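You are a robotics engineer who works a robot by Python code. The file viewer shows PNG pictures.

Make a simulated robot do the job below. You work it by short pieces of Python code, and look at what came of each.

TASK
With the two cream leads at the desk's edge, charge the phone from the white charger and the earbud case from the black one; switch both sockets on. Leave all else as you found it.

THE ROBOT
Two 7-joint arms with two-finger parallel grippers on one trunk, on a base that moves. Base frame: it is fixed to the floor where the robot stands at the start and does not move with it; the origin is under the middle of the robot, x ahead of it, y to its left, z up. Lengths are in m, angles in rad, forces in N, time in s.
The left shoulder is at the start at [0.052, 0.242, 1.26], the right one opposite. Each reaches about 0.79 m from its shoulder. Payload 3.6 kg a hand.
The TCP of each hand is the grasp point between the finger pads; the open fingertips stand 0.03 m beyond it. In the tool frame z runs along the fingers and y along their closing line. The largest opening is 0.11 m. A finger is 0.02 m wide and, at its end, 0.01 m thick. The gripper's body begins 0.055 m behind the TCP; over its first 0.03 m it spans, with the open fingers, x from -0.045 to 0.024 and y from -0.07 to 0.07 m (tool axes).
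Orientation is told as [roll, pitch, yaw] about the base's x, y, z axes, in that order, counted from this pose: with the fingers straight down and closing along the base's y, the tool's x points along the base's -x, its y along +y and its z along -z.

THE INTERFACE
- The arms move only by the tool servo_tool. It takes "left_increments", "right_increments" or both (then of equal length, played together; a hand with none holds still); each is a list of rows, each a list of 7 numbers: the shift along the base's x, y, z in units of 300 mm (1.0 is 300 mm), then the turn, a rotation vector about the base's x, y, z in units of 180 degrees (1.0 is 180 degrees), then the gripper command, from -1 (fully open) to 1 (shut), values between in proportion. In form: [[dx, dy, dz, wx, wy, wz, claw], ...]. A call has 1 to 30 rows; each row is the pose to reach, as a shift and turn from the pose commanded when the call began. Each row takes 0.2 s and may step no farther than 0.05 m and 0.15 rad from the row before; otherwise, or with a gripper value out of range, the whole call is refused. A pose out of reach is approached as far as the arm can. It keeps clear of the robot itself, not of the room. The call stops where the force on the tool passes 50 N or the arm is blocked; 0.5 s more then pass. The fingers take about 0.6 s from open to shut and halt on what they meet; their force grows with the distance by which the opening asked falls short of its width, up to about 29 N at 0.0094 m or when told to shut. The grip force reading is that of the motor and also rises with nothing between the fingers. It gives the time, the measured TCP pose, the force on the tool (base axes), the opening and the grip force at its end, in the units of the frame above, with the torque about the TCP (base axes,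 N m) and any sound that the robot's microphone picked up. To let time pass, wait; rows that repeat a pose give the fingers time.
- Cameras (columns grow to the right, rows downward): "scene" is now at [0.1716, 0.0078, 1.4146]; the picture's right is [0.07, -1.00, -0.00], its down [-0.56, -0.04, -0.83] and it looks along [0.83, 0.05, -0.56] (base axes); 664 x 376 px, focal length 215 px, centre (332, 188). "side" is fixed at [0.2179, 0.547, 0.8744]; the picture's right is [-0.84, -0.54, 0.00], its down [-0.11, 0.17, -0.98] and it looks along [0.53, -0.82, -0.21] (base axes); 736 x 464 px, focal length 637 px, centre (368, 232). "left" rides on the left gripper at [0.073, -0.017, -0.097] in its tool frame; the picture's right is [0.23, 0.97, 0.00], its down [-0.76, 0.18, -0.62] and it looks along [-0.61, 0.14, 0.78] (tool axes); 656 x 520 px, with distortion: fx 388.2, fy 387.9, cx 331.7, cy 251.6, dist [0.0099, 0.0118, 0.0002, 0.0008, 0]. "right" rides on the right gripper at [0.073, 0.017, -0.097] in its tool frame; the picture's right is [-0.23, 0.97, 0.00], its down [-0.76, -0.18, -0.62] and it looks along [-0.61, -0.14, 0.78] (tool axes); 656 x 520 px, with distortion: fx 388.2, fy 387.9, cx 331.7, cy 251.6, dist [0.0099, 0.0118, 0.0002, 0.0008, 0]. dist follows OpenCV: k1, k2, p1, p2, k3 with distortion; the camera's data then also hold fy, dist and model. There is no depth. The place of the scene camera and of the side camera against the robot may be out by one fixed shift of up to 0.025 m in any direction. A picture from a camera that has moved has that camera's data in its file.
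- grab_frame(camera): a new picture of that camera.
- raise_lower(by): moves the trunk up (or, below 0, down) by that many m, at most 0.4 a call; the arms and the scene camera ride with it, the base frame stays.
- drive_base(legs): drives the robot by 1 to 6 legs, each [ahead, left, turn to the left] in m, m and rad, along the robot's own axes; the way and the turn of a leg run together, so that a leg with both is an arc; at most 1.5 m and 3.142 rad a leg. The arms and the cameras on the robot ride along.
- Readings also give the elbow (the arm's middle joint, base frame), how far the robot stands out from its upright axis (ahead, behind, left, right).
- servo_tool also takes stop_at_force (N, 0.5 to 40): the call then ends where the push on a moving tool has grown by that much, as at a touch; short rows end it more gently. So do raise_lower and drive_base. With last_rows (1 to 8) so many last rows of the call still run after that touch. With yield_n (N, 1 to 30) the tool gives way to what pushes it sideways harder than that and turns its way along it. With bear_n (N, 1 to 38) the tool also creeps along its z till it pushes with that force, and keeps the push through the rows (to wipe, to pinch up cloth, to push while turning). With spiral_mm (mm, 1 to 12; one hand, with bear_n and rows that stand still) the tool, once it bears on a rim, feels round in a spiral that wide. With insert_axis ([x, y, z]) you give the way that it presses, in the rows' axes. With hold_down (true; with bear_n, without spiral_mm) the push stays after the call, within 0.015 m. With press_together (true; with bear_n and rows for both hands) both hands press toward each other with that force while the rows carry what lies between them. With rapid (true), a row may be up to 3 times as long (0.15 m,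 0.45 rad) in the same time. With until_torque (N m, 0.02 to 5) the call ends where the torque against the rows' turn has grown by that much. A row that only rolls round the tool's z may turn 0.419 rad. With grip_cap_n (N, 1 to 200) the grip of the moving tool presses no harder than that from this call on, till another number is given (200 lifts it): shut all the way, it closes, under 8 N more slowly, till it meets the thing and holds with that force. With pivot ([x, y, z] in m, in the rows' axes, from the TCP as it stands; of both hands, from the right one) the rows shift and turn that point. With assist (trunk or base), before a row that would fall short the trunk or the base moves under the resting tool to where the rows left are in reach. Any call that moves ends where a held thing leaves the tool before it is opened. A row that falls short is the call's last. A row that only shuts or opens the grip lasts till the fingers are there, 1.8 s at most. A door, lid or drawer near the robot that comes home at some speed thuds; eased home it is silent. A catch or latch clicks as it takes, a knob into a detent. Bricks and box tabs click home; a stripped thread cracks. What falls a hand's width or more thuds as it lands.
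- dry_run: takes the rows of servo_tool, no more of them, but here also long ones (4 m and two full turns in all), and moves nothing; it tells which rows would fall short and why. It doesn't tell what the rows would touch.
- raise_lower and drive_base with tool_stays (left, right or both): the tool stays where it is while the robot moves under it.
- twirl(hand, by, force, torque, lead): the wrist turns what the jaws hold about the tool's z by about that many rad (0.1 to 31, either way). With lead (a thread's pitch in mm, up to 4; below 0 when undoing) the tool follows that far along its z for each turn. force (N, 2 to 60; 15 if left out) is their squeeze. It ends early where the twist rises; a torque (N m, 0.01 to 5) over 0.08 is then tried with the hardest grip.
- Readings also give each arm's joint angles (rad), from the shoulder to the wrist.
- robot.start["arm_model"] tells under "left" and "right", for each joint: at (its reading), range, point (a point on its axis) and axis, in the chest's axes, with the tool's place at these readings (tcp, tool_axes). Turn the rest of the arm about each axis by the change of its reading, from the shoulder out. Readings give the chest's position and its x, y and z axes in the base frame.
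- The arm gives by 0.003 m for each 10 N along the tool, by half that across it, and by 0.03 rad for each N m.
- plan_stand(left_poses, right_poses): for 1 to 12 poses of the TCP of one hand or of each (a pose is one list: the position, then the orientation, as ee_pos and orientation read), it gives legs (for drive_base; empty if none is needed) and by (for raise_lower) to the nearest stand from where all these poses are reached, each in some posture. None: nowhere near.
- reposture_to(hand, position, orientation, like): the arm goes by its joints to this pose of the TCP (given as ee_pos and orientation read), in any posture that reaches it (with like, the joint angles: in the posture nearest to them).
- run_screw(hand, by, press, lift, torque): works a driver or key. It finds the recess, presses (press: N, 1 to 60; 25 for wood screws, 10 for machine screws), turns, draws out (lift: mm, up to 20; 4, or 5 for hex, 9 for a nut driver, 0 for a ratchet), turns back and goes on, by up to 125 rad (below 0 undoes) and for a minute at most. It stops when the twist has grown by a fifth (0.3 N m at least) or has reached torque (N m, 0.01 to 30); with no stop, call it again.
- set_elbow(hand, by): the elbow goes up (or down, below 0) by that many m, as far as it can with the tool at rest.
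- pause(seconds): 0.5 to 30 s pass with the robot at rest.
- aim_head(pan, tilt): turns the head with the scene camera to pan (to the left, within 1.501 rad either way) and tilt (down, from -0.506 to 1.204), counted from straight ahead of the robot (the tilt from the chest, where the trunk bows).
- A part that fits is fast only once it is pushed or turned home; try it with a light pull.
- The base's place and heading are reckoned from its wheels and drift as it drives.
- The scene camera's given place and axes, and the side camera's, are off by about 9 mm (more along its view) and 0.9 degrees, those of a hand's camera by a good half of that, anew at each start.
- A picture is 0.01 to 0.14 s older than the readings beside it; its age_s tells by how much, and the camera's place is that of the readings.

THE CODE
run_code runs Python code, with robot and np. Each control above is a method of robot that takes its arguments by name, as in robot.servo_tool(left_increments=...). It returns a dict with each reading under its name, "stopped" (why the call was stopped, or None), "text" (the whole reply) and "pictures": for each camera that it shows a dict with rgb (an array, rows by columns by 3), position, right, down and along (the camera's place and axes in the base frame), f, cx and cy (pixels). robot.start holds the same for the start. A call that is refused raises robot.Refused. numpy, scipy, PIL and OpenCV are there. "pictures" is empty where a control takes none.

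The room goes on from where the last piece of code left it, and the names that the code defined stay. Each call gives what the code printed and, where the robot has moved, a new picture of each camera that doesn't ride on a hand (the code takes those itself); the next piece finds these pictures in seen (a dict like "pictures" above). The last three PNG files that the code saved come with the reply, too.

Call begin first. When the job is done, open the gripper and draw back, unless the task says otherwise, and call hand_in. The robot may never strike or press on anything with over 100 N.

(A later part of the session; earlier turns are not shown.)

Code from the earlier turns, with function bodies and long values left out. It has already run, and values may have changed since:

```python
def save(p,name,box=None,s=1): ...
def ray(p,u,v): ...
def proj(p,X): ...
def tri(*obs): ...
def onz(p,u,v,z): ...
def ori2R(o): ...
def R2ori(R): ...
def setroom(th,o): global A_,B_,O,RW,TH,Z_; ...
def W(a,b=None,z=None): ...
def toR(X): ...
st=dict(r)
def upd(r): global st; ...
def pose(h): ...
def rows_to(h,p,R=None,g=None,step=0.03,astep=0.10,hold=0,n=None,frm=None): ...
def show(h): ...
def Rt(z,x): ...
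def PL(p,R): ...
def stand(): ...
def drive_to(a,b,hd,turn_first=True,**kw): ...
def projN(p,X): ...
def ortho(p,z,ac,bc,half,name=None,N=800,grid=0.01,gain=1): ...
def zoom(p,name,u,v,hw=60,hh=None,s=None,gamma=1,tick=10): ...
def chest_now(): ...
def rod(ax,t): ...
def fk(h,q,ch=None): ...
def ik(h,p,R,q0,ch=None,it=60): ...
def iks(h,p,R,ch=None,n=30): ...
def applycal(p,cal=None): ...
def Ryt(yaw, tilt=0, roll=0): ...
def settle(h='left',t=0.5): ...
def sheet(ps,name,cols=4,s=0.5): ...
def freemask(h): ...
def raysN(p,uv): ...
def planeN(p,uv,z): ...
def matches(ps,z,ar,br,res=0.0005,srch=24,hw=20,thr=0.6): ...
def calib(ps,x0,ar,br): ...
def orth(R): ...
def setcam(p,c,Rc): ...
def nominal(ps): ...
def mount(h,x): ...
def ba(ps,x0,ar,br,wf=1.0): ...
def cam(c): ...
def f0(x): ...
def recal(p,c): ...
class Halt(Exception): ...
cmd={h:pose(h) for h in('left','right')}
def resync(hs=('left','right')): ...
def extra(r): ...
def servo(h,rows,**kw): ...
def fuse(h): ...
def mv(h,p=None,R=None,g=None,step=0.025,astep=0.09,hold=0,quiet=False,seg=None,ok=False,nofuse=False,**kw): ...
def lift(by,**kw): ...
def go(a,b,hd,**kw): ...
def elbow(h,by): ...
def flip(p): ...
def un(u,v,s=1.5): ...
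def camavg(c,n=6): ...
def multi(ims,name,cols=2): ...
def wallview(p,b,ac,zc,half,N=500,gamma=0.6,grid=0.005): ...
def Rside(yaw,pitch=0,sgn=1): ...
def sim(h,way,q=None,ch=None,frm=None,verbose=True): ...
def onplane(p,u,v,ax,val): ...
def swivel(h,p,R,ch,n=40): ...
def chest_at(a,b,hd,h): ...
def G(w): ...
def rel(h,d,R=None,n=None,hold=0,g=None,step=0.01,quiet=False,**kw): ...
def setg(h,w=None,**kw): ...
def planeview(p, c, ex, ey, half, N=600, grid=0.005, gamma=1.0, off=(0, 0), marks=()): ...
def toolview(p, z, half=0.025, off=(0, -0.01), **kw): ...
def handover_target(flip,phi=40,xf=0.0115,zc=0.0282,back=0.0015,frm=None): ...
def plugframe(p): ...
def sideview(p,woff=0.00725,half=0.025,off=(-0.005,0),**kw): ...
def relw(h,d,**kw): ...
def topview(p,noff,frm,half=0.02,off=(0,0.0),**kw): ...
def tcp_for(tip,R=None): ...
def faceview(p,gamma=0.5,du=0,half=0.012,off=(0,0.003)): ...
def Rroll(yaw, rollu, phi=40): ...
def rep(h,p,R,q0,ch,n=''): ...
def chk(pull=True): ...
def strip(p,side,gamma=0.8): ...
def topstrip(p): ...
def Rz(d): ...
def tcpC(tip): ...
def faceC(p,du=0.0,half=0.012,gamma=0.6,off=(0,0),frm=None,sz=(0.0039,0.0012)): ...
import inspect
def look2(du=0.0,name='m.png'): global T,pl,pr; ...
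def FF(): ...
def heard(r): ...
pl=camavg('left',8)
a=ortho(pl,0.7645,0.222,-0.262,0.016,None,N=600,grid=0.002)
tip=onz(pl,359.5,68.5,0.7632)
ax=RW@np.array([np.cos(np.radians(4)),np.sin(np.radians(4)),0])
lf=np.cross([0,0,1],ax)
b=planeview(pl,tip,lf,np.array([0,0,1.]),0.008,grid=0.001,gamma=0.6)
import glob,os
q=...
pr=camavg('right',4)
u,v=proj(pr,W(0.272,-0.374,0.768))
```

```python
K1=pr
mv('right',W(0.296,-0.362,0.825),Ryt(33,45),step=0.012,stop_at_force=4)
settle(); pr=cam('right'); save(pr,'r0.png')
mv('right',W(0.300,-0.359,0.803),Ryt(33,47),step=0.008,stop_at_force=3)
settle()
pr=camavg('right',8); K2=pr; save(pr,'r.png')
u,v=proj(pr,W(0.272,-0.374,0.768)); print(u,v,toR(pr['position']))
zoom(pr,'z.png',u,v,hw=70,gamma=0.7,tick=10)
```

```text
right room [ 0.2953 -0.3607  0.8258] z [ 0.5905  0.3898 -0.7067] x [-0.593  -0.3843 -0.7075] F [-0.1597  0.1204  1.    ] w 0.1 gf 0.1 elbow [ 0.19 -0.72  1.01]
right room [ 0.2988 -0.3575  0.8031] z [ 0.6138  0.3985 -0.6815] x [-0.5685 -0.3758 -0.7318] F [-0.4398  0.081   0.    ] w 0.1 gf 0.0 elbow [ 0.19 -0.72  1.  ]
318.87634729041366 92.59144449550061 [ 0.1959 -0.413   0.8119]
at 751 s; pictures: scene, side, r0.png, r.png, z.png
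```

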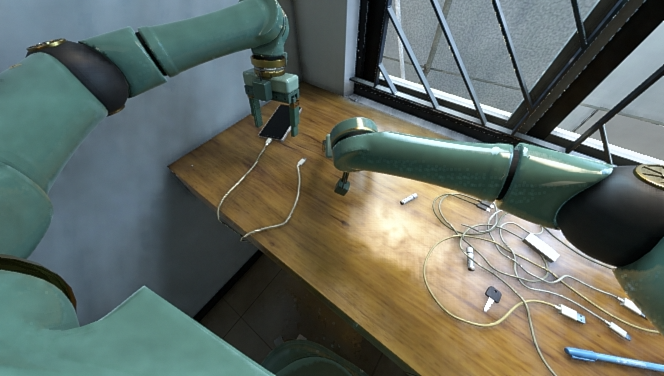

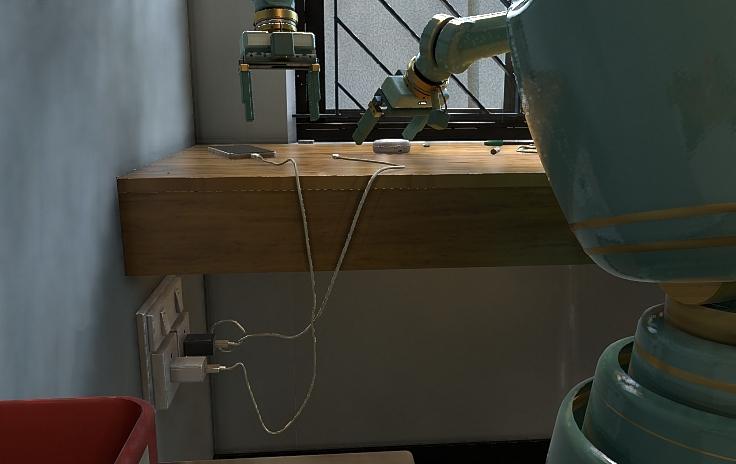

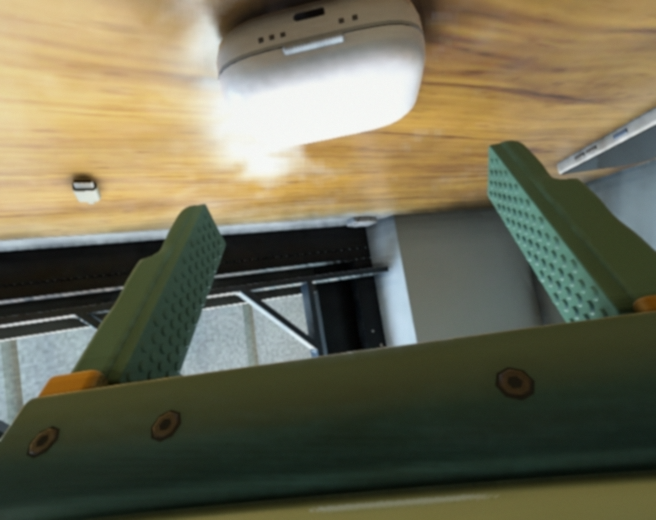

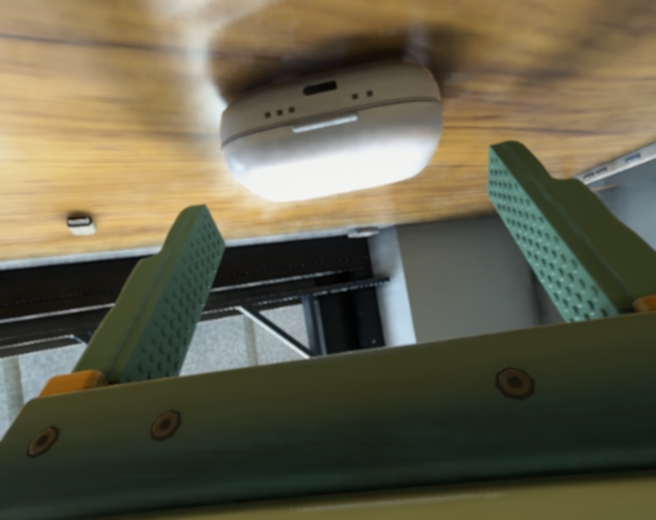

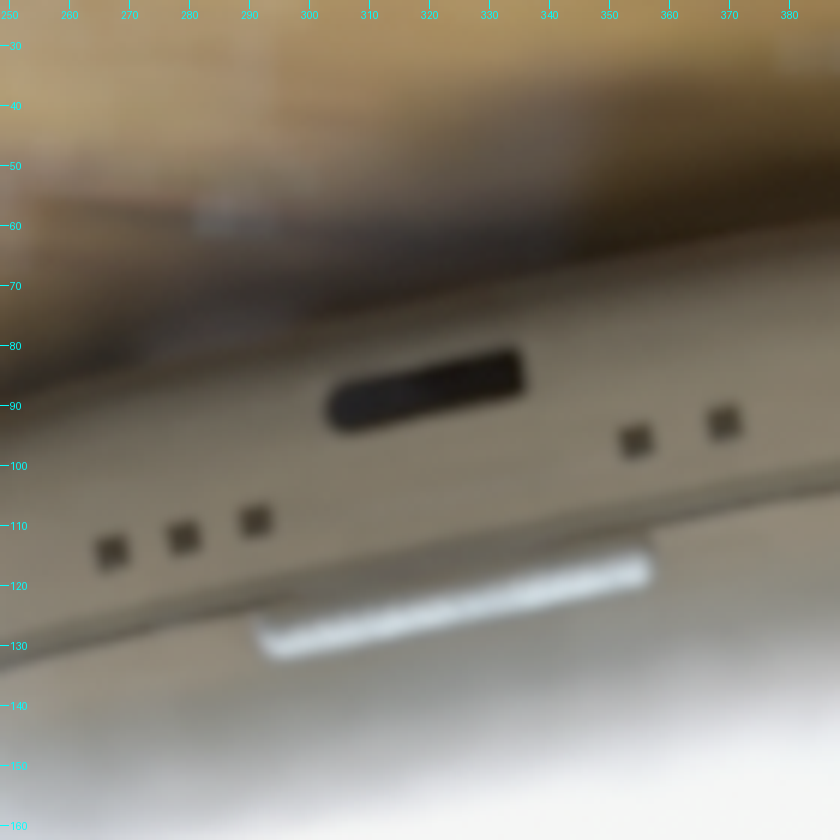

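```python
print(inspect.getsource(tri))
PC=tri([(K1,346.3,56.2),(K2,319.3,87.3)]); print(PC)
```

```text
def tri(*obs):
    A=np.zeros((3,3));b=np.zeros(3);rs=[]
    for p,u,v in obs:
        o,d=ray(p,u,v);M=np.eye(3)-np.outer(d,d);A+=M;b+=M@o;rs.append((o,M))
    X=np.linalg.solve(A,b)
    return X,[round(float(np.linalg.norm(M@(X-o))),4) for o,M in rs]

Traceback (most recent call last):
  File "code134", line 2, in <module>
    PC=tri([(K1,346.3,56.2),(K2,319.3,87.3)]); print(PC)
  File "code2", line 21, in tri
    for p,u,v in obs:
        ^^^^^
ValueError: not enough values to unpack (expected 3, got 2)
at 751 s; pictures: none, as the robot has not moved
```

```python
PC,e=tri((K1,346.3,56.2),(K2,319.3,87.3)); print(toR(PC),e)
l1,e1=tri((K1,309.7,74.3),(K2,267.2,114.3)); l2,e2=tri((K1,380.3,58.7),(K2,369,93)); print(toR(l1),toR(l2),e1,e2)
# same-height assumption
z=(l1[2]+l2[2])/2
for K,a,b in [(K1,(309.7,74.3),(380.3,58.7)),(K2,(267.2,114.3),(369,93)),(K2,(293,130),(356,117.3))]:
    x1=toR(onz(K,*a,z));x2=toR(onz(K,*b,z));d=x2-x1; print(np.degrees(np.arctan2(d[1],d[0]))-90, d)
axc=RW@np.array([np.cos(np.radians(33)),np.sin(np.radians(33)),0]); lfc=np.cross([0,0,1],axc)
a=planeview(K2,PC,-lfc,np.array([0,0,1.]),0.035,grid=0.005,gamma=0.7)
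b=planeview(K2,PC,-lfc,np.array([0,0,1.]),0.008,grid=0.001,gamma=0.6)
multi([a,b],'m.png')
```

```text
[ 0.2758 -0.3716  0.7645] [0.0001, 0.0001]
[ 0.2828 -0.3833  0.7684] [ 0.27   -0.3617  0.7683] [0.0001, 0.0001] [0.0001, 0.0001]
30.799216516482886 [-0.0129  0.0216  0.    ]
30.778938930594265 [-0.0128  0.0215  0.    ]
30.500927775435756 [-0.0089  0.015   0.    ]
at 751 s; pictures: m.png
```

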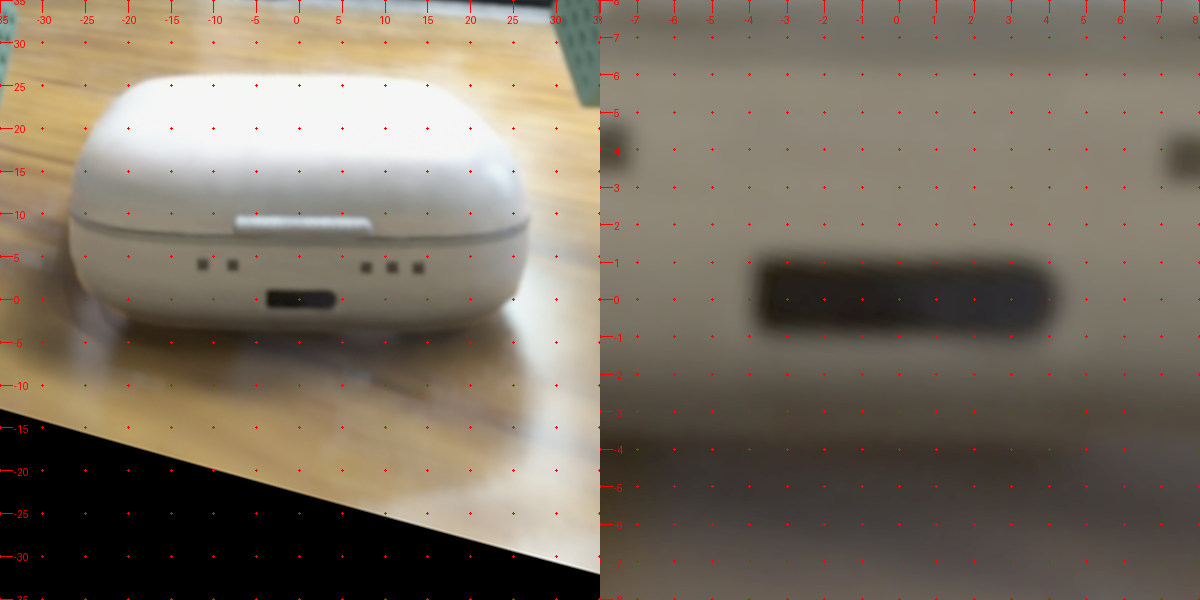

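```python
mv('right',W(0.26,-0.385,0.85),Ryt(33,35),step=0.012)
YC=30.7
Uc=RW@np.array([np.cos(np.radians(YC)),np.sin(np.radians(YC)),0]); Lc=np.cross([0,0,1],Uc)
CC=PC+0.0235*Uc; CC[2]=0.772
def leftgrip(t): 
    R=Ryt(YC-180,t); return CC-R@np.array([0.002,0,0.0235]),R
def rightins(s):
    R=Ryt(YC,s); return PC-0.017*Uc-R@np.array([0.003,0,0.026]),R
def rightpick(s):
    R=Ryt(4,s); return W(0.215,-0.263,0.763)-R@np.array([0.003,0,0.026]),R
ql=np.array(st['left_joint angles']);qr=np.array(st['right_joint angles'])
for S in [(-0.25,-0.625,11,-0.195),(-0.26,-0.60,20,-0.195),(-0.27,-0.60,25,-0.195),(-0.27,-0.62,20,-0.24),(-0.28,-0.58,30,-0.195),(-0.26,-0.62,15,-0.24)]:
    ch=chest_at(*S); print(S)
    sim('left',[leftgrip(30)],q=ql,ch=ch)
    sim('right',[rightins(20),rightpick(20)],q=qr,ch=ch)
```

```text
right room [ 0.2604 -0.3842  0.8498] z [ 0.4819  0.3157 -0.8173] x [-0.6868 -0.4431 -0.5761] F [ 0.6586 -0.6215  0.1   ] w 0.1 gf 0.1 elbow [ 0.2  -0.73  1.04]
(-0.25, -0.625, 11, -0.195)
err 0.0001 q [ 1.63  0.27 -1.46  0.75  2.6  -2.27 -1.47] sh [-0.18 -0.37  1.06] el [ 0.1  -0.25  1.  ] wr [ 0.39 -0.31  0.96]
err 0.0 q [ 1.69 -0.17 -1.68  1.25  1.57 -1.54  1.61] sh [-0.09 -0.84  1.06] el [ 0.19 -0.7   1.01] wr [ 0.2  -0.42  0.97]
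err 0.197 q [ 1.66 -0.37 -1.7   0.84  1.66 -1.82  2.34] sh [-0.09 -0.84  1.06] el [ 0.15 -0.65  1.  ] wr [ 0.23 -0.37  0.96]
(-0.26, -0.6, 20, -0.195)
err 0.0508 q [ 1.65 -0.26 -0.37  0.06  1.34 -2.28 -1.8 ] sh [-0.23 -0.33  1.06] el [ 0.08 -0.32  1.03] wr [ 0.36 -0.29  0.97]
err 0.0 q [ 1.72  0.16 -1.71  1.57  1.56 -1.57  1.78] sh [-0.07 -0.79  1.06] el [ 0.23 -0.7   1.02] wr [ 0.2  -0.42  0.97]
err 0.0049 q [ 1.61 -0.37 -1.58  0.93  1.56 -1.81  2.18] sh [-0.07 -0.79  1.06] el [ 0.14 -0.56  0.99] wr [ 0.14 -0.27  0.97]
(-0.27, -0.6, 25, -0.195)
err 0.1002 q [ 1.66 -0.31 -0.31  0.08  1.17 -2.2  -1.82] sh [-0.27 -0.33  1.06] el [ 0.04 -0.3   1.03] wr [ 0.33 -0.26  0.97]
err 0.0 q [ 1.73  0.3  -1.72  1.66  1.56 -1.57  1.82] sh [-0.06 -0.77  1.06] el [ 0.24 -0.7   1.02] wr [ 0.2  -0.42  0.97]
err 0.0001 q [ 1.73 -0.24 -1.74  1.04  1.72 -1.72  2.24] sh [-0.06 -0.77  1.06] el [ 0.16 -0.55  1.02] wr [ 0.14 -0.27  0.97]
(-0.27, -0.62, 20, -0.24)
err 0.0156 q [ 1.8  -0.24 -1.31  0.1   2.57 -2.55 -1.56] sh [-0.22 -0.35  1.01] el [ 0.09 -0.34  0.99] wr [ 0.37 -0.31  0.96]
err 0.0 q [ 1.85  0.12 -1.64  1.58  1.67 -1.67  1.82] sh [-0.06 -0.8   1.01] el [ 0.24 -0.7   0.99] wr [ 0.2  -0.42  0.97]
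err 0.0445 q [ 1.86 -0.37 -1.71  0.9   1.81 -1.79  2.25] sh [-0.06 -0.8   1.01] el [ 0.16 -0.57  1.  ] wr [ 0.17 -0.29  0.96]
(-0.28, -0.58, 30, -0.195)
err 0.1518 q [ 1.48 -0.33 -0.31  0.47  1.22 -2.46 -1.55] sh [-0.3  -0.31  1.06] el [-0.   -0.26  0.98] wr [ 0.29 -0.23  0.98]
err 0.0 q [ 1.74  0.5  -1.74  1.81  1.54 -1.56  1.86] sh [-0.06 -0.73  1.06] el [ 0.25 -0.7   1.03] wr [ 0.2  -0.42  0.97]
err 0.0 q [ 1.76 -0.02 -1.77  1.3   1.73 -1.73  2.37] sh [-0.06 -0.73  1.06] el [ 0.19 -0.55  1.03] wr [ 0.14 -0.27  0.97]
(-0.26, -0.62, 15, -0.24)
err 0.0001 q [ 1.78  0.17 -1.5   0.73  2.73 -2.36 -1.37] sh [-0.19 -0.35  1.01] el [ 0.1  -0.25  0.98] wr [ 0.39 -0.31  0.96]
err 0.0002 q [ 1.83 -0.02 -1.63  1.48  1.67 -1.67  1.77] sh [-0.07 -0.82  1.01] el [ 0.23 -0.7   0.99] wr [ 0.2  -0.42  0.97]
err 0.1239 q [ 1.62 -0.37 -1.31  0.93  1.47 -2.11  2.35] sh [-0.07 -0.82  1.01] el [ 0.16 -0.61  0.94] wr [ 0.21 -0.33  0.96]
at 752 s; pictures: scene, side
```

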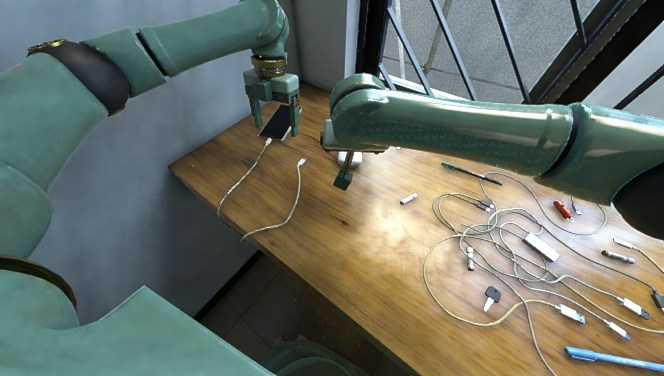

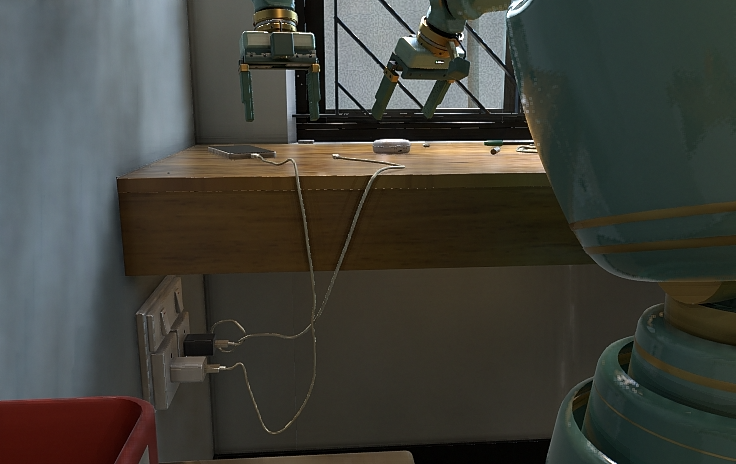

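```python
LP=(W(0.20,-0.15,0.90),Ryt(-160,4))
q=sim('left',[LP])
for S in [(-0.26,-0.62,18,-0.195),(-0.27,-0.61,27,-0.195)]:
    q=rep('left',*LP,q,chest_at(*S))
sim('right',[(W(0.2,-0.40,0.86),Ryt(25,20)),rightpick(20)],q=qr,ch=chest_at(-0.27,-0.61,27,-0.195))
```

```text
err 0.0 q [ 1.68  1.09 -1.27  1.64  2.35 -2.23 -1.65] sh [-0.18 -0.37  1.06] el [-0.07 -0.08  1.05] wr [ 0.21 -0.15  1.09]
 left 0.0 [ 1.73  0.82 -1.29  1.47  2.33 -2.27 -1.64] sh [-0.22 -0.35  1.06] el [-0.07 -0.08  1.04] wr [ 0.21 -0.15  1.09]
 left 0.0 [ 1.75  0.47 -1.29  1.21  2.28 -2.29 -1.71] sh [-0.28 -0.34  1.06] el [-0.07 -0.11  1.04] wr [ 0.21 -0.15  1.09]
err 0.0 q [ 1.91  0.31 -1.7   1.9   1.78 -1.77  2.2 ] sh [-0.06 -0.77  1.06] el [ 0.25 -0.69  1.07] wr [ 0.14 -0.43  1.04]
err 0.0001 q [ 1.73 -0.22 -1.75  1.04  1.72 -1.71  2.25] sh [-0.06 -0.77  1.06] el [ 0.16 -0.55  1.02] wr [ 0.14 -0.27  0.97]
at 752 s; pictures: none, as the robot has not moved
```

```python
mv('left',W(0.21,-0.18,0.86),Ryt(-162,6),g=G(0.04),step=0.015)
go(-0.28,-0.61,19,turn_first=False,tool_stays='both')
go(-0.28,-0.605,27,turn_first=False,tool_stays='both')
print(st['left_joint angles'],st['right_joint angles'])
```

```text
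left room [ 0.2103 -0.1795  0.859 ] z [-0.0994 -0.0333 -0.9945] x [ 0.946   0.3066 -0.1048] F [-0.14   -0.0197  0.3   ] w 0.0405 gf 0.1 elbow [-0.05 -0.09  1.03]
Traceback (most recent call last):
  File "code138", line 1, in <module>
    mv('left',W(0.21,-0.18,0.86),Ryt(-162,6),g=G(0.04),step=0.015)
    ~~^^^^^^^^^^^^^^^^^^^^^^^^^^^^^^^^^^^^^^^^^^^^^^^^^^^^^^^^^^^^
  File "code18", line 39, in mv
    if h=='left' and eb>-0.09 and eb>eb0+0.002: show(h);raise Halt('elbow near wall')
                                                        ^^^^^^^^^^^^^^^^^^^^^^^^^^^^^
Halt: elbow near wall
at 754 s; pictures: scene, side
```

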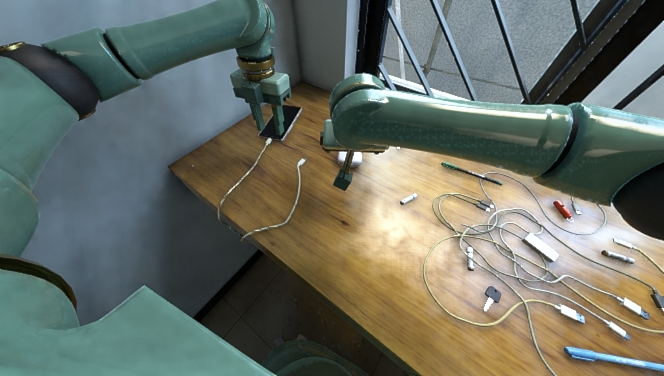

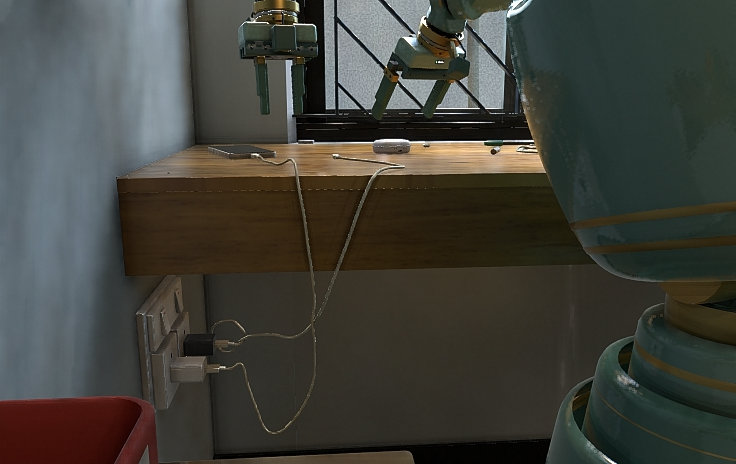

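```python
go(-0.28,-0.625,10.8,turn_first=False,tool_stays='both')
go(-0.28,-0.62,19,turn_first=False,tool_stays='both')
print(st['left_joint angles'],st['right_joint angles'])
```

```text
None (array([-0.284 , -0.6349]), np.float64(10.543827380805997)) [0.678, 0.306, 0.544, 0.3]
left room [ 0.2111 -0.1809  0.8592] z [-0.1013 -0.0339 -0.9943] x [ 0.9458  0.3066 -0.1068] F [ 0.1597 -0.1204 -0.8   ] w 0.0405 gf 0.1 elbow [-0.05 -0.1   1.02]
right room [ 0.2616 -0.3853  0.8481] z [ 0.4826  0.3148 -0.8173] x [-0.6877 -0.4418 -0.5761] F [-0.3993  0.3009  0.1   ] w 0.1 gf 0.1 elbow [ 0.17 -0.73  1.03]
None (array([-0.281 , -0.6174]), np.float64(19.080898528255265)) [0.717, 0.309, 0.478, 0.325]
left room [ 0.211  -0.1805  0.8597] z [-0.0985 -0.0361 -0.9945] x [ 0.946   0.3066 -0.1048] F [0.8403 0.1181 0.4   ] w 0.0405 gf 0.1 elbow [-0.05 -0.11  1.02]
right room [ 0.2615 -0.3858  0.8482] z [ 0.4835  0.3147 -0.8168] x [-0.6845 -0.4456 -0.577 ] F [-0.1805 -0.2396  0.1   ] w 0.1 gf 0.0 elbow [ 0.21 -0.73  1.04]
[1.655, 0.637, -1.297, 1.337, 2.236, -2.213, -1.702] [1.77, 0.185, -1.67, 1.677, 1.337, -1.555, 1.831]
at 758 s; pictures: scene, side
```

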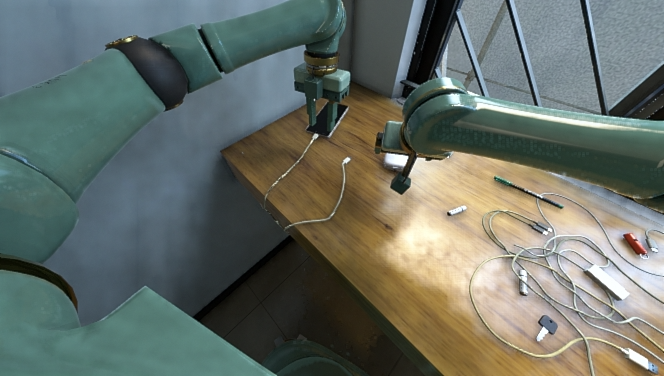

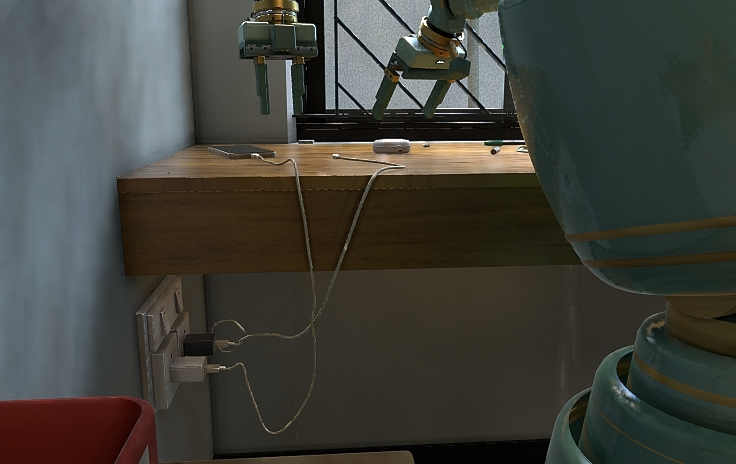

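```python
go(-0.28,-0.605,27,turn_first=False,tool_stays='both')
mv('left',W(0.24,-0.125,0.90),Ryt(-160,2),step=0.015)
pp,RP=rightpick(20); print(toR(pp))
mv('right',W(0.21,-0.36,0.85),Ryt(18,22),g=G(0.03),step=0.015)
print(robot.dry_run(right_increments=rows_to('right',pp+[0,0,0.03],RP,n=6,frm=cmd['right']))['text'][:500])
```

```text
None (array([-0.2789, -0.6018]), np.float64(26.70123720349521)) [0.741, 0.307, 0.399, 0.403]
left room [ 0.2128 -0.1817  0.8599] z [-0.1015 -0.0398 -0.994 ] x [ 0.9469  0.3027 -0.1088] F [ 0.419 -0.441 -0.2  ] w 0.0405 gf 0.1 elbow [-0.05 -0.13  1.02]
right room [ 0.2611 -0.3867  0.8483] z [ 0.488   0.3108 -0.8156] x [-0.6849 -0.4429 -0.5786] F [-0.6204 -0.1586  0.4   ] w 0.1 gf 0.0 elbow [ 0.24 -0.72  1.04]
left room [ 0.2427 -0.1241  0.8984] z [-0.0316 -0.0125 -0.9994] x [ 0.9394  0.3412 -0.034 ] F [-0.162  -0.8796  0.    ] w 0.0405 gf 0.0 elbow [-0.04 -0.14  1.05]
[ 0.2089 -0.2634  0.7885]
right room [ 0.2099 -0.3597  0.8491] z [ 0.3565  0.1212 -0.9264] x [-0.8803 -0.2888 -0.3765] F [-0.3611 -0.4792 -0.3   ] w 0.0298 gf 0.0 elbow [ 0.23 -0.66  1.06]
every row is in reach
at 764 s; pictures: scene, side
```

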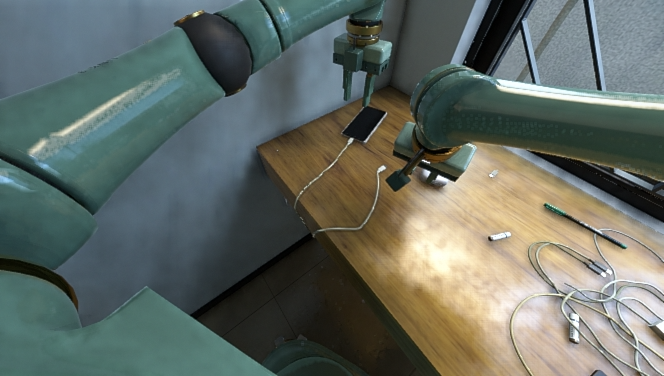

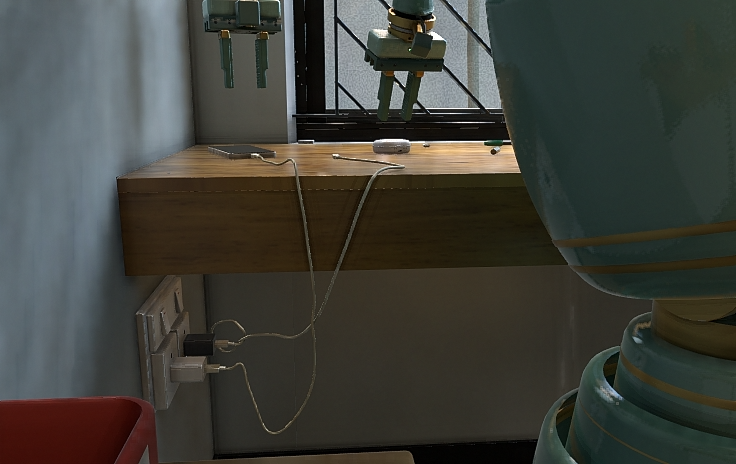

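```python
mv('right',pp+[0,0,0.025],RP,step=0.015,stop_at_force=5); settle()
pr=camavg('right',5); M1=pr; save(pr,'r.png')
ortho(pr,0.7655,0.213,-0.263,0.03,'o.png',grid=0.005)
```

```text
right room [ 0.2071 -0.2654  0.8131] z [ 0.3386  0.0191 -0.9407] x [-0.9382 -0.0696 -0.3391] F [-0.3206 -0.2593 -0.4   ] w 0.0298 gf 0.1 elbow [ 0.17 -0.55  1.04]
at 769 s; pictures: scene, side, r.png, o.png
```

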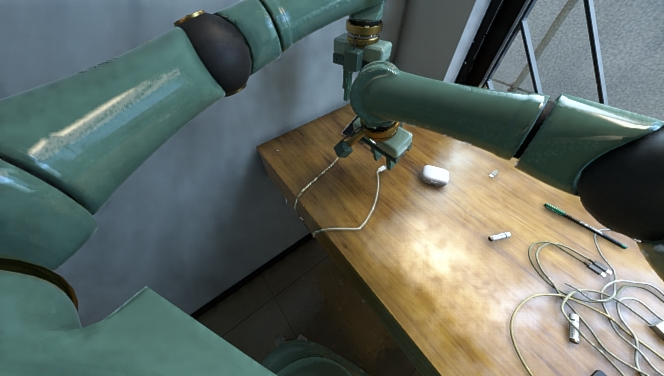

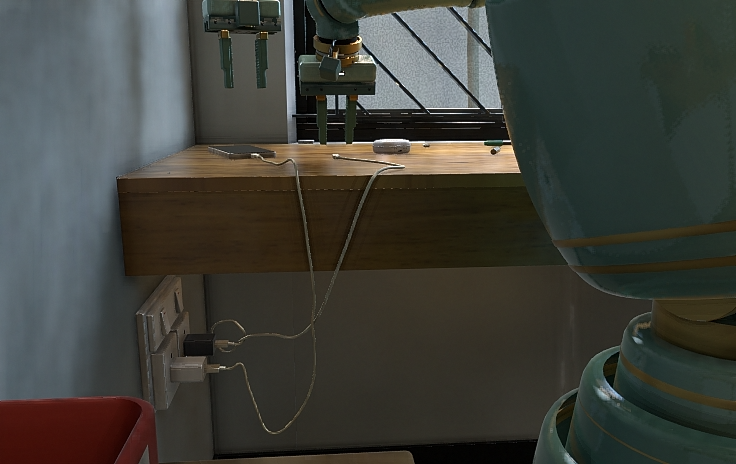

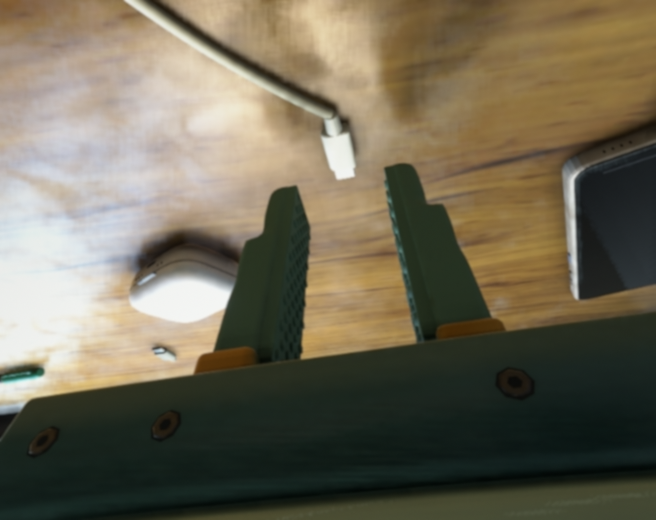

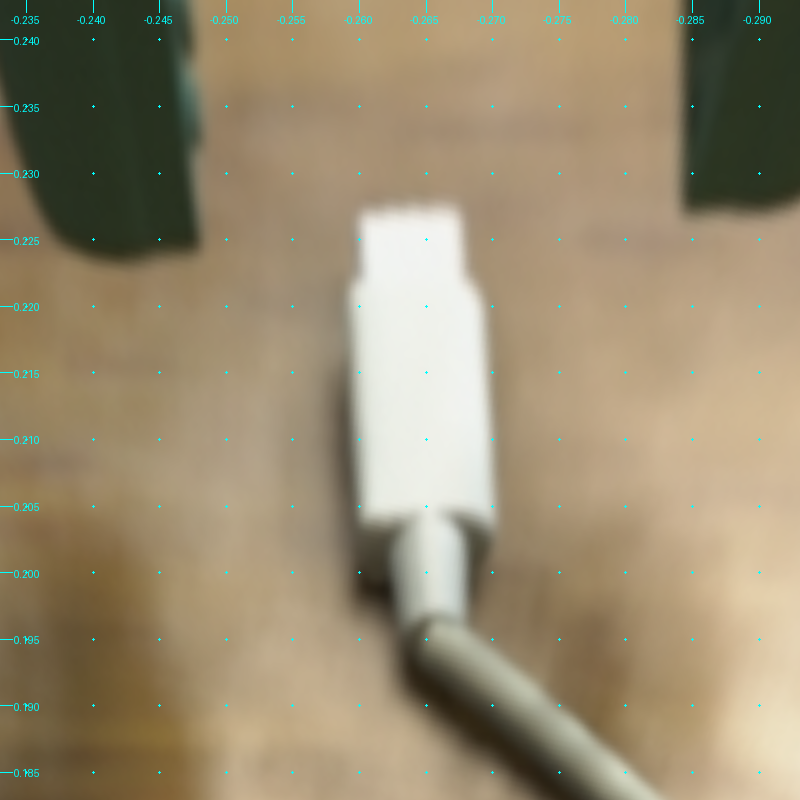

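```python
SP=12; RP=Ryt(3.3,SP)
mv('right',W(0.2048,-0.2650,0.802),RP,g=G(0.022),step=0.008,hold=2,stop_at_force=4); settle()
pr=camavg('right',4); M2=pr
def sideview(p,z,name=None,half=0.025):
    R=p['tR'];u=-R[:,0].copy();u[2]=0;u/=np.linalg.norm(u);l=np.cross([0,0,1],u);c=p['tp'].copy();c[2]=z
    im=planeview(p,c,-l,u,half,off=(0,0.01),grid=0.002,gamma=0.8)
    if name: im.save(name)
    return im
sideview(pr,0.7655,'o.png'); print(toR(pr['tp']))
```

```text
right room [ 0.2041 -0.2649  0.8026] z [ 0.2121  0.0107 -0.9772] x [-0.9757 -0.0537 -0.2124] F [ 0.698  -0.9016 -0.5   ] w 0.0218 gf 0.1 elbow [ 0.17 -0.55  1.02]
[ 0.2043 -0.2649  0.8025]
at 771 s; pictures: scene, side, o.png
```

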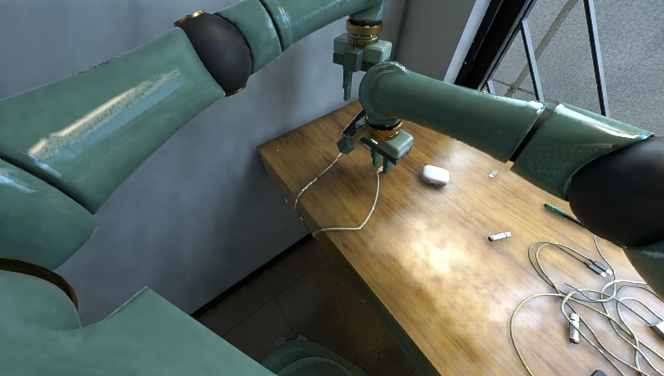

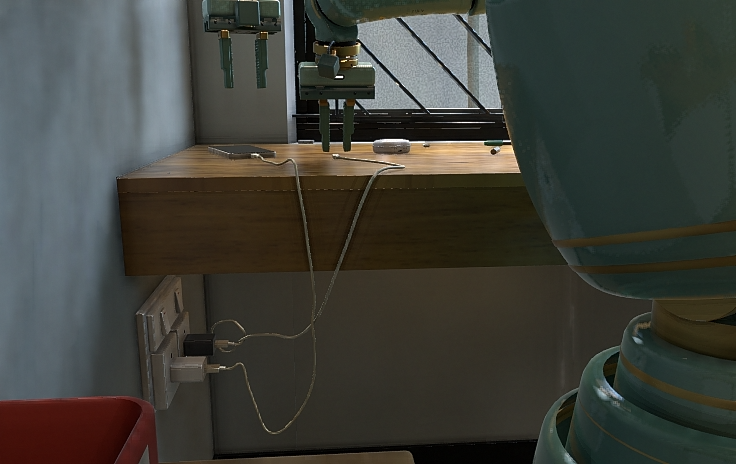

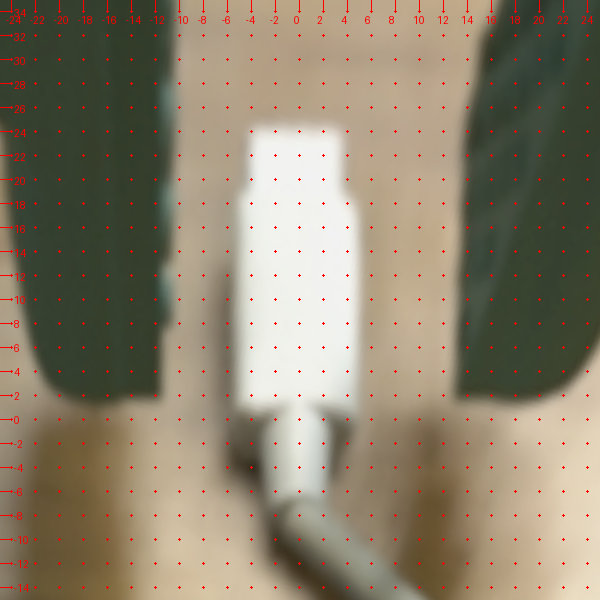

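```python
rel('right',[0.0007,0,-0.007],n=3)
r=rel('right',[0,0,-0.007],n=7,hold=1,stop_at_force=2); print(r['stopped']); settle(); print(st['right_mean force']); show('right')
```

```text
right room [ 0.2055 -0.2669  0.7964] z [ 0.212   0.0127 -0.9772] x [-0.9757 -0.0537 -0.2124] F [-0.1226 -1.1597 -0.3   ] w 0.0218 gf 0.1 elbow [ 0.16 -0.55  1.02]
  >> stopped in row 7 (right hand): the force on the tool changed by as much as was asked; the commanded pose now lies on the row's line, as far along as the tool got
right room [ 0.2071 -0.2652  0.7919] z [ 0.212   0.0127 -0.9772] x [-0.9757 -0.0537 -0.2124] F [0.5613 0.5787 0.2   ] w 0.0218 gf 0.1 elbow [ 0.16 -0.55  1.02]
stopped in row 7 (right hand): the force on the tool changed by as much as was asked; the commanded pose now lies on the row's line, as far along as the tool got
[0.25, -0.13, 0.23]
right room [ 0.2071 -0.2652  0.7919] z [ 0.212   0.0127 -0.9772] x [-0.9757 -0.0537 -0.2124] F [0.0602 0.0799 0.6   ] w 0.0218 gf 0.0 elbow [ 0.16 -0.55  1.02]
at 774 s; pictures: scene, side
```

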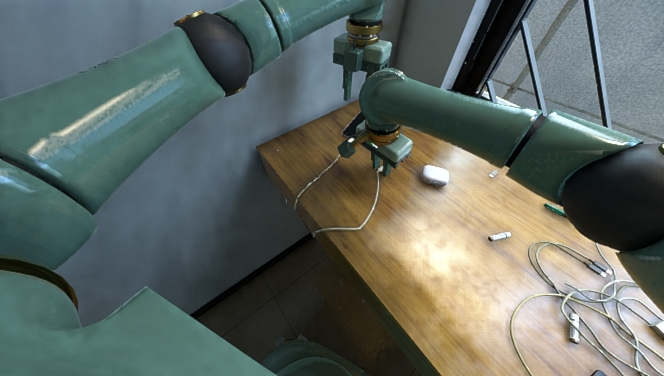

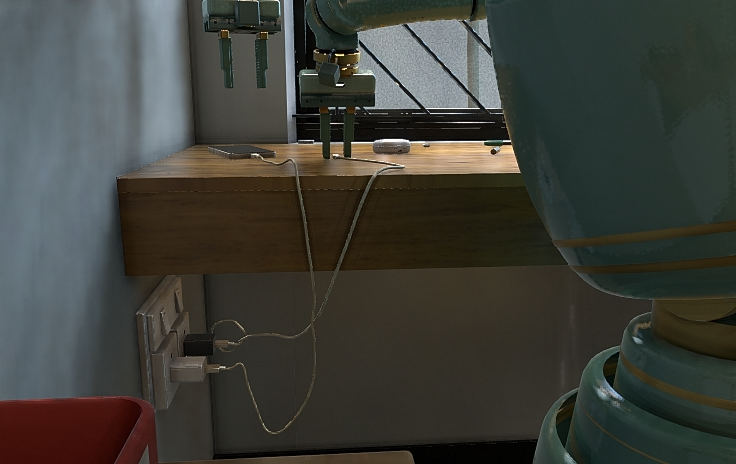

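```python
pr=camavg('right',4); a=sideview(pr,0.7655)
setg('right',0.014); setg('right',None,grip_cap_n=6); settle(); 
pr=camavg('right',4); b=sideview(pr,0.7655)
setg('right',None,grip_cap_n=200); settle(); show('right'); print(st['right_mean force'])
pr=camavg('right',4); M3=pr; c=sideview(pr,0.7655)
multi([a,b,c],'m.png',3)
```

```text
right room [ 0.2062 -0.2643  0.791 ] z [ 0.2121  0.0107 -0.9772] x [-0.9757 -0.0537 -0.2124] F [0.5602 0.0787 1.4   ] w 0.0136 gf 0.1 elbow [ 0.17 -0.55  1.02]
right room [ 0.2064 -0.2642  0.7913] z [ 0.2102  0.0106 -0.9776] x [-0.9761 -0.0538 -0.2104] F [0.6805 0.2385 0.8   ] w 0.0103 gf 12.1 elbow [ 0.16 -0.55  1.02]
right room [ 0.2062 -0.2643  0.791 ] z [ 0.2102  0.0106 -0.9776] x [-0.9761 -0.0538 -0.2104] F [-0.0185  0.64    2.4   ] w 0.0096 gf 28.0 elbow [ 0.17 -0.55  1.02]
right room [ 0.2062 -0.2643  0.791 ] z [ 0.2102  0.0106 -0.9776] x [-0.9761 -0.0538 -0.2104] F [ 0.2835  1.5394 -0.2   ] w 0.0096 gf 27.9 elbow [ 0.17 -0.55  1.02]
[0.25, 0.5, 1.37]
at 777 s; pictures: scene, side, m.png
```

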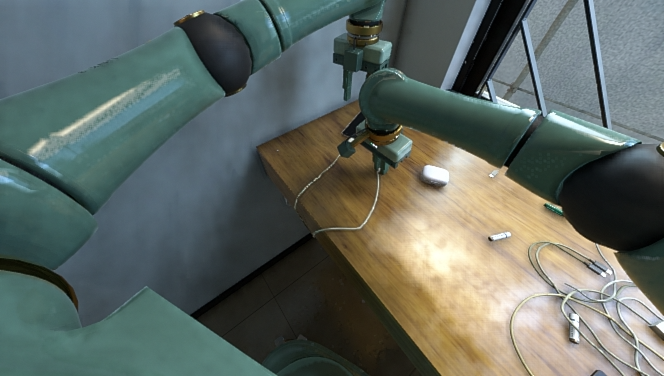

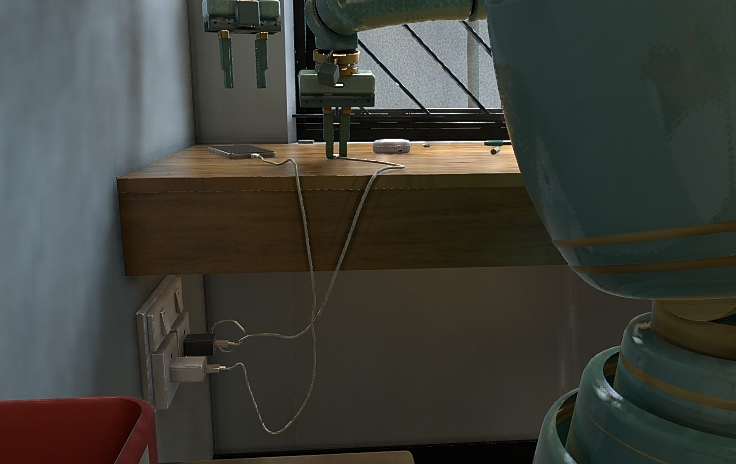

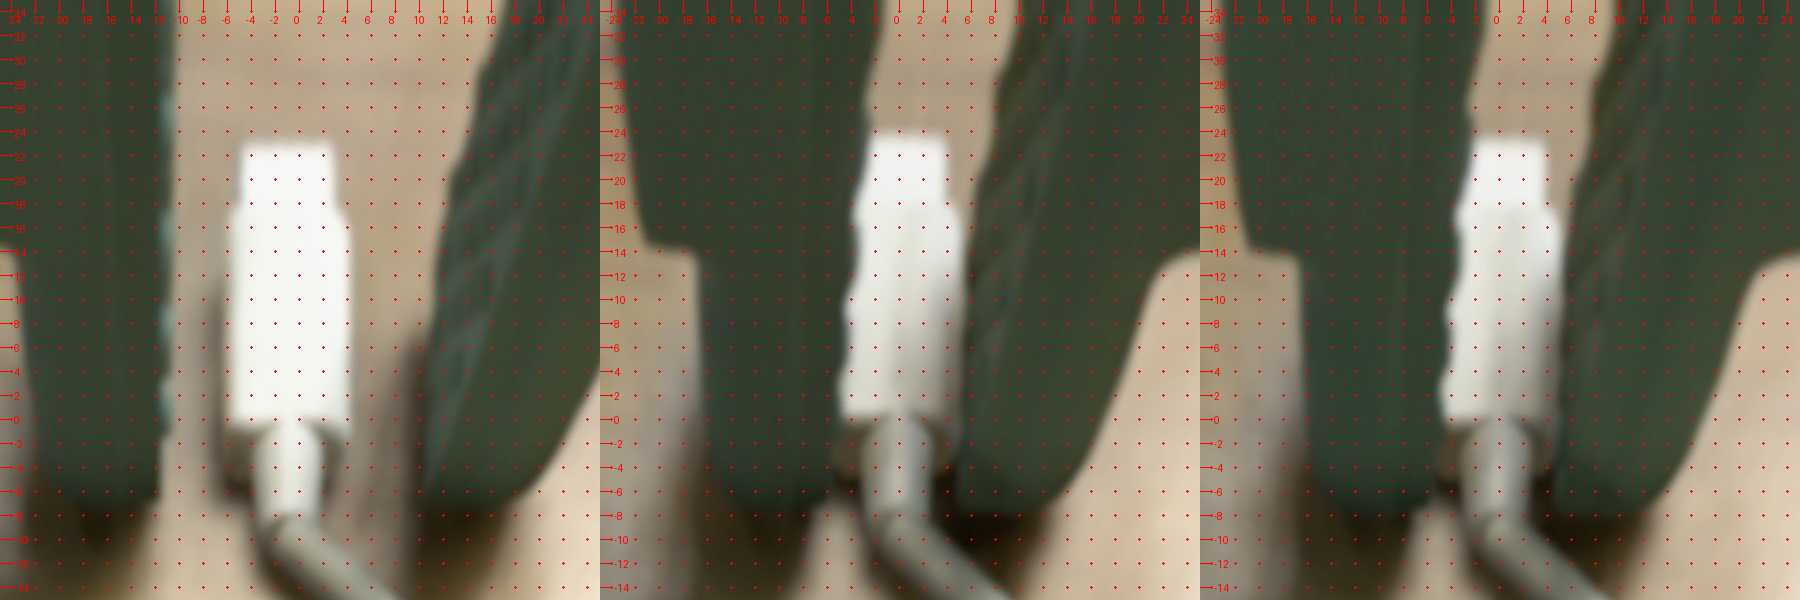

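```python
u0=RW@np.array([np.cos(np.radians(3.3)),np.sin(np.radians(3.3)),0])
DT=RP.T@(0.0249*u0+np.array([0,0,-0.0282])); print(DT)
RD=Ryt(YC,SP)
def tcpD(tip,R=None): return tip-(RD if R is None else R)@DT
r=rel('right',[0,0,0.015],n=4); heard(r)
settle(); pr=camavg('right',4); a=sideview(pr,0.7655+0.015)
Rh=Ryt(15,SP)
mv('right',tcpD(W(0.235,-0.33,0.778),Rh),Rh,step=0.01,astep=0.05,stop_at_force=3); settle(); print(st['right_mean force'])
s=cam('side'); zoom(s,'z.png',290,280,hw=150,gamma=0.7,tick=50)
a.save('o.png')
```

```text
[-0.0185 -0.      0.0328]
right room [ 0.2045 -0.2642  0.8068] z [ 0.2102  0.0106 -0.9776] x [-0.9761 -0.0538 -0.2104] F [-0.7188  0.5416  0.1   ] w 0.0096 gf 27.3 elbow [ 0.17 -0.55  1.02]
right room [ 0.2081 -0.3368  0.8059] z [ 0.2005  0.0459 -0.9786] x [-0.946  -0.2507 -0.2055] F [-0.1204 -0.1597  0.2   ] w 0.0096 gf 26.9 elbow [ 0.21 -0.63  1.03]
[0.1, -0.17, -0.34]
at 783 s; pictures: scene, side, z.png, o.png
```

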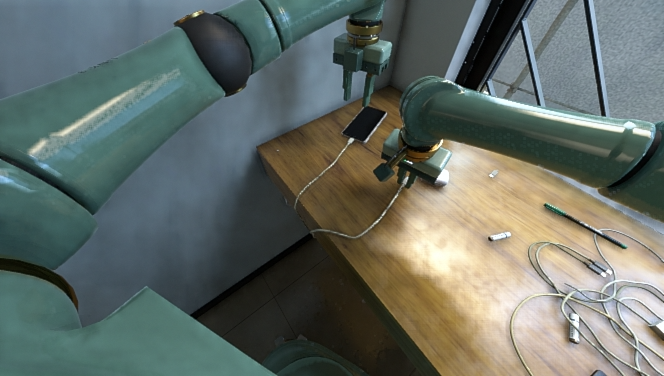

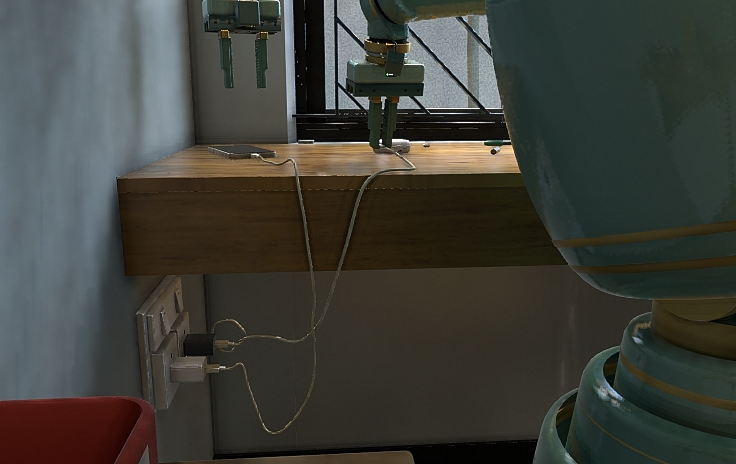

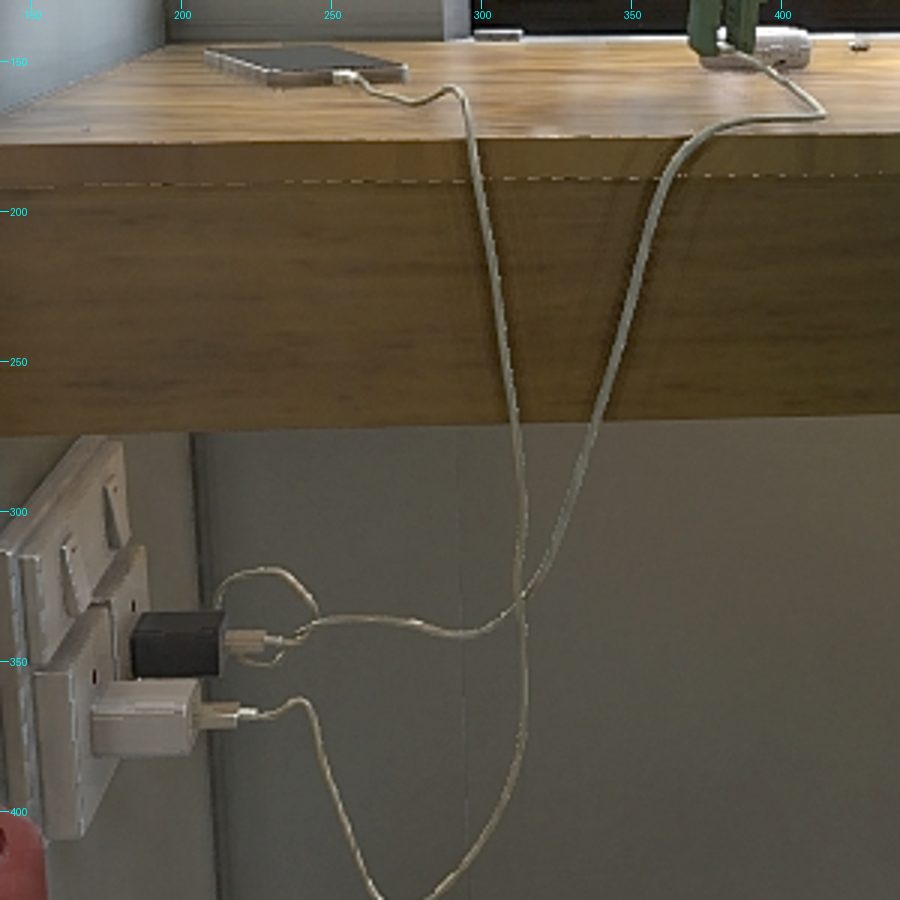

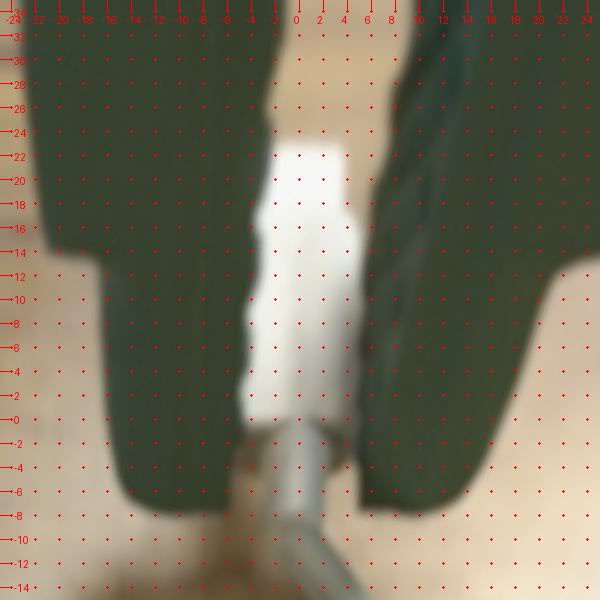

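```python
mv('right',tcpD(PC-0.035*Uc+[0,0,0.012]),RD,step=0.01,astep=0.05,stop_at_force=3)
mv('right',tcpD(PC-0.02*Uc+[0,0,0.008]),RD,step=0.008,astep=0.05,stop_at_force=3); settle(); print(st['right_mean force'])
s=cam('side'); zoom(s,'z.png',290,280,hw=150,gamma=0.7,tick=50)
pr=camavg('right',4); save(pr,'r.png')
```

```text
right room [ 0.2245 -0.4017  0.805 ] z [ 0.1755  0.1052 -0.9789] x [-0.8421 -0.4991 -0.2045] F [ 0.7998 -0.1018 -0.3   ] w 0.0096 gf 27.8 elbow [ 0.24 -0.71  1.02]
right room [ 0.238  -0.3937  0.8014] z [ 0.1755  0.1052 -0.9789] x [-0.8421 -0.4991 -0.2045] F [0.5602 0.0787 0.4   ] w 0.0096 gf 27.8 elbow [ 0.24 -0.7   1.01]
[0.0, 0.05, 0.37]
at 788 s; pictures: scene, side, z.png, r.png
```

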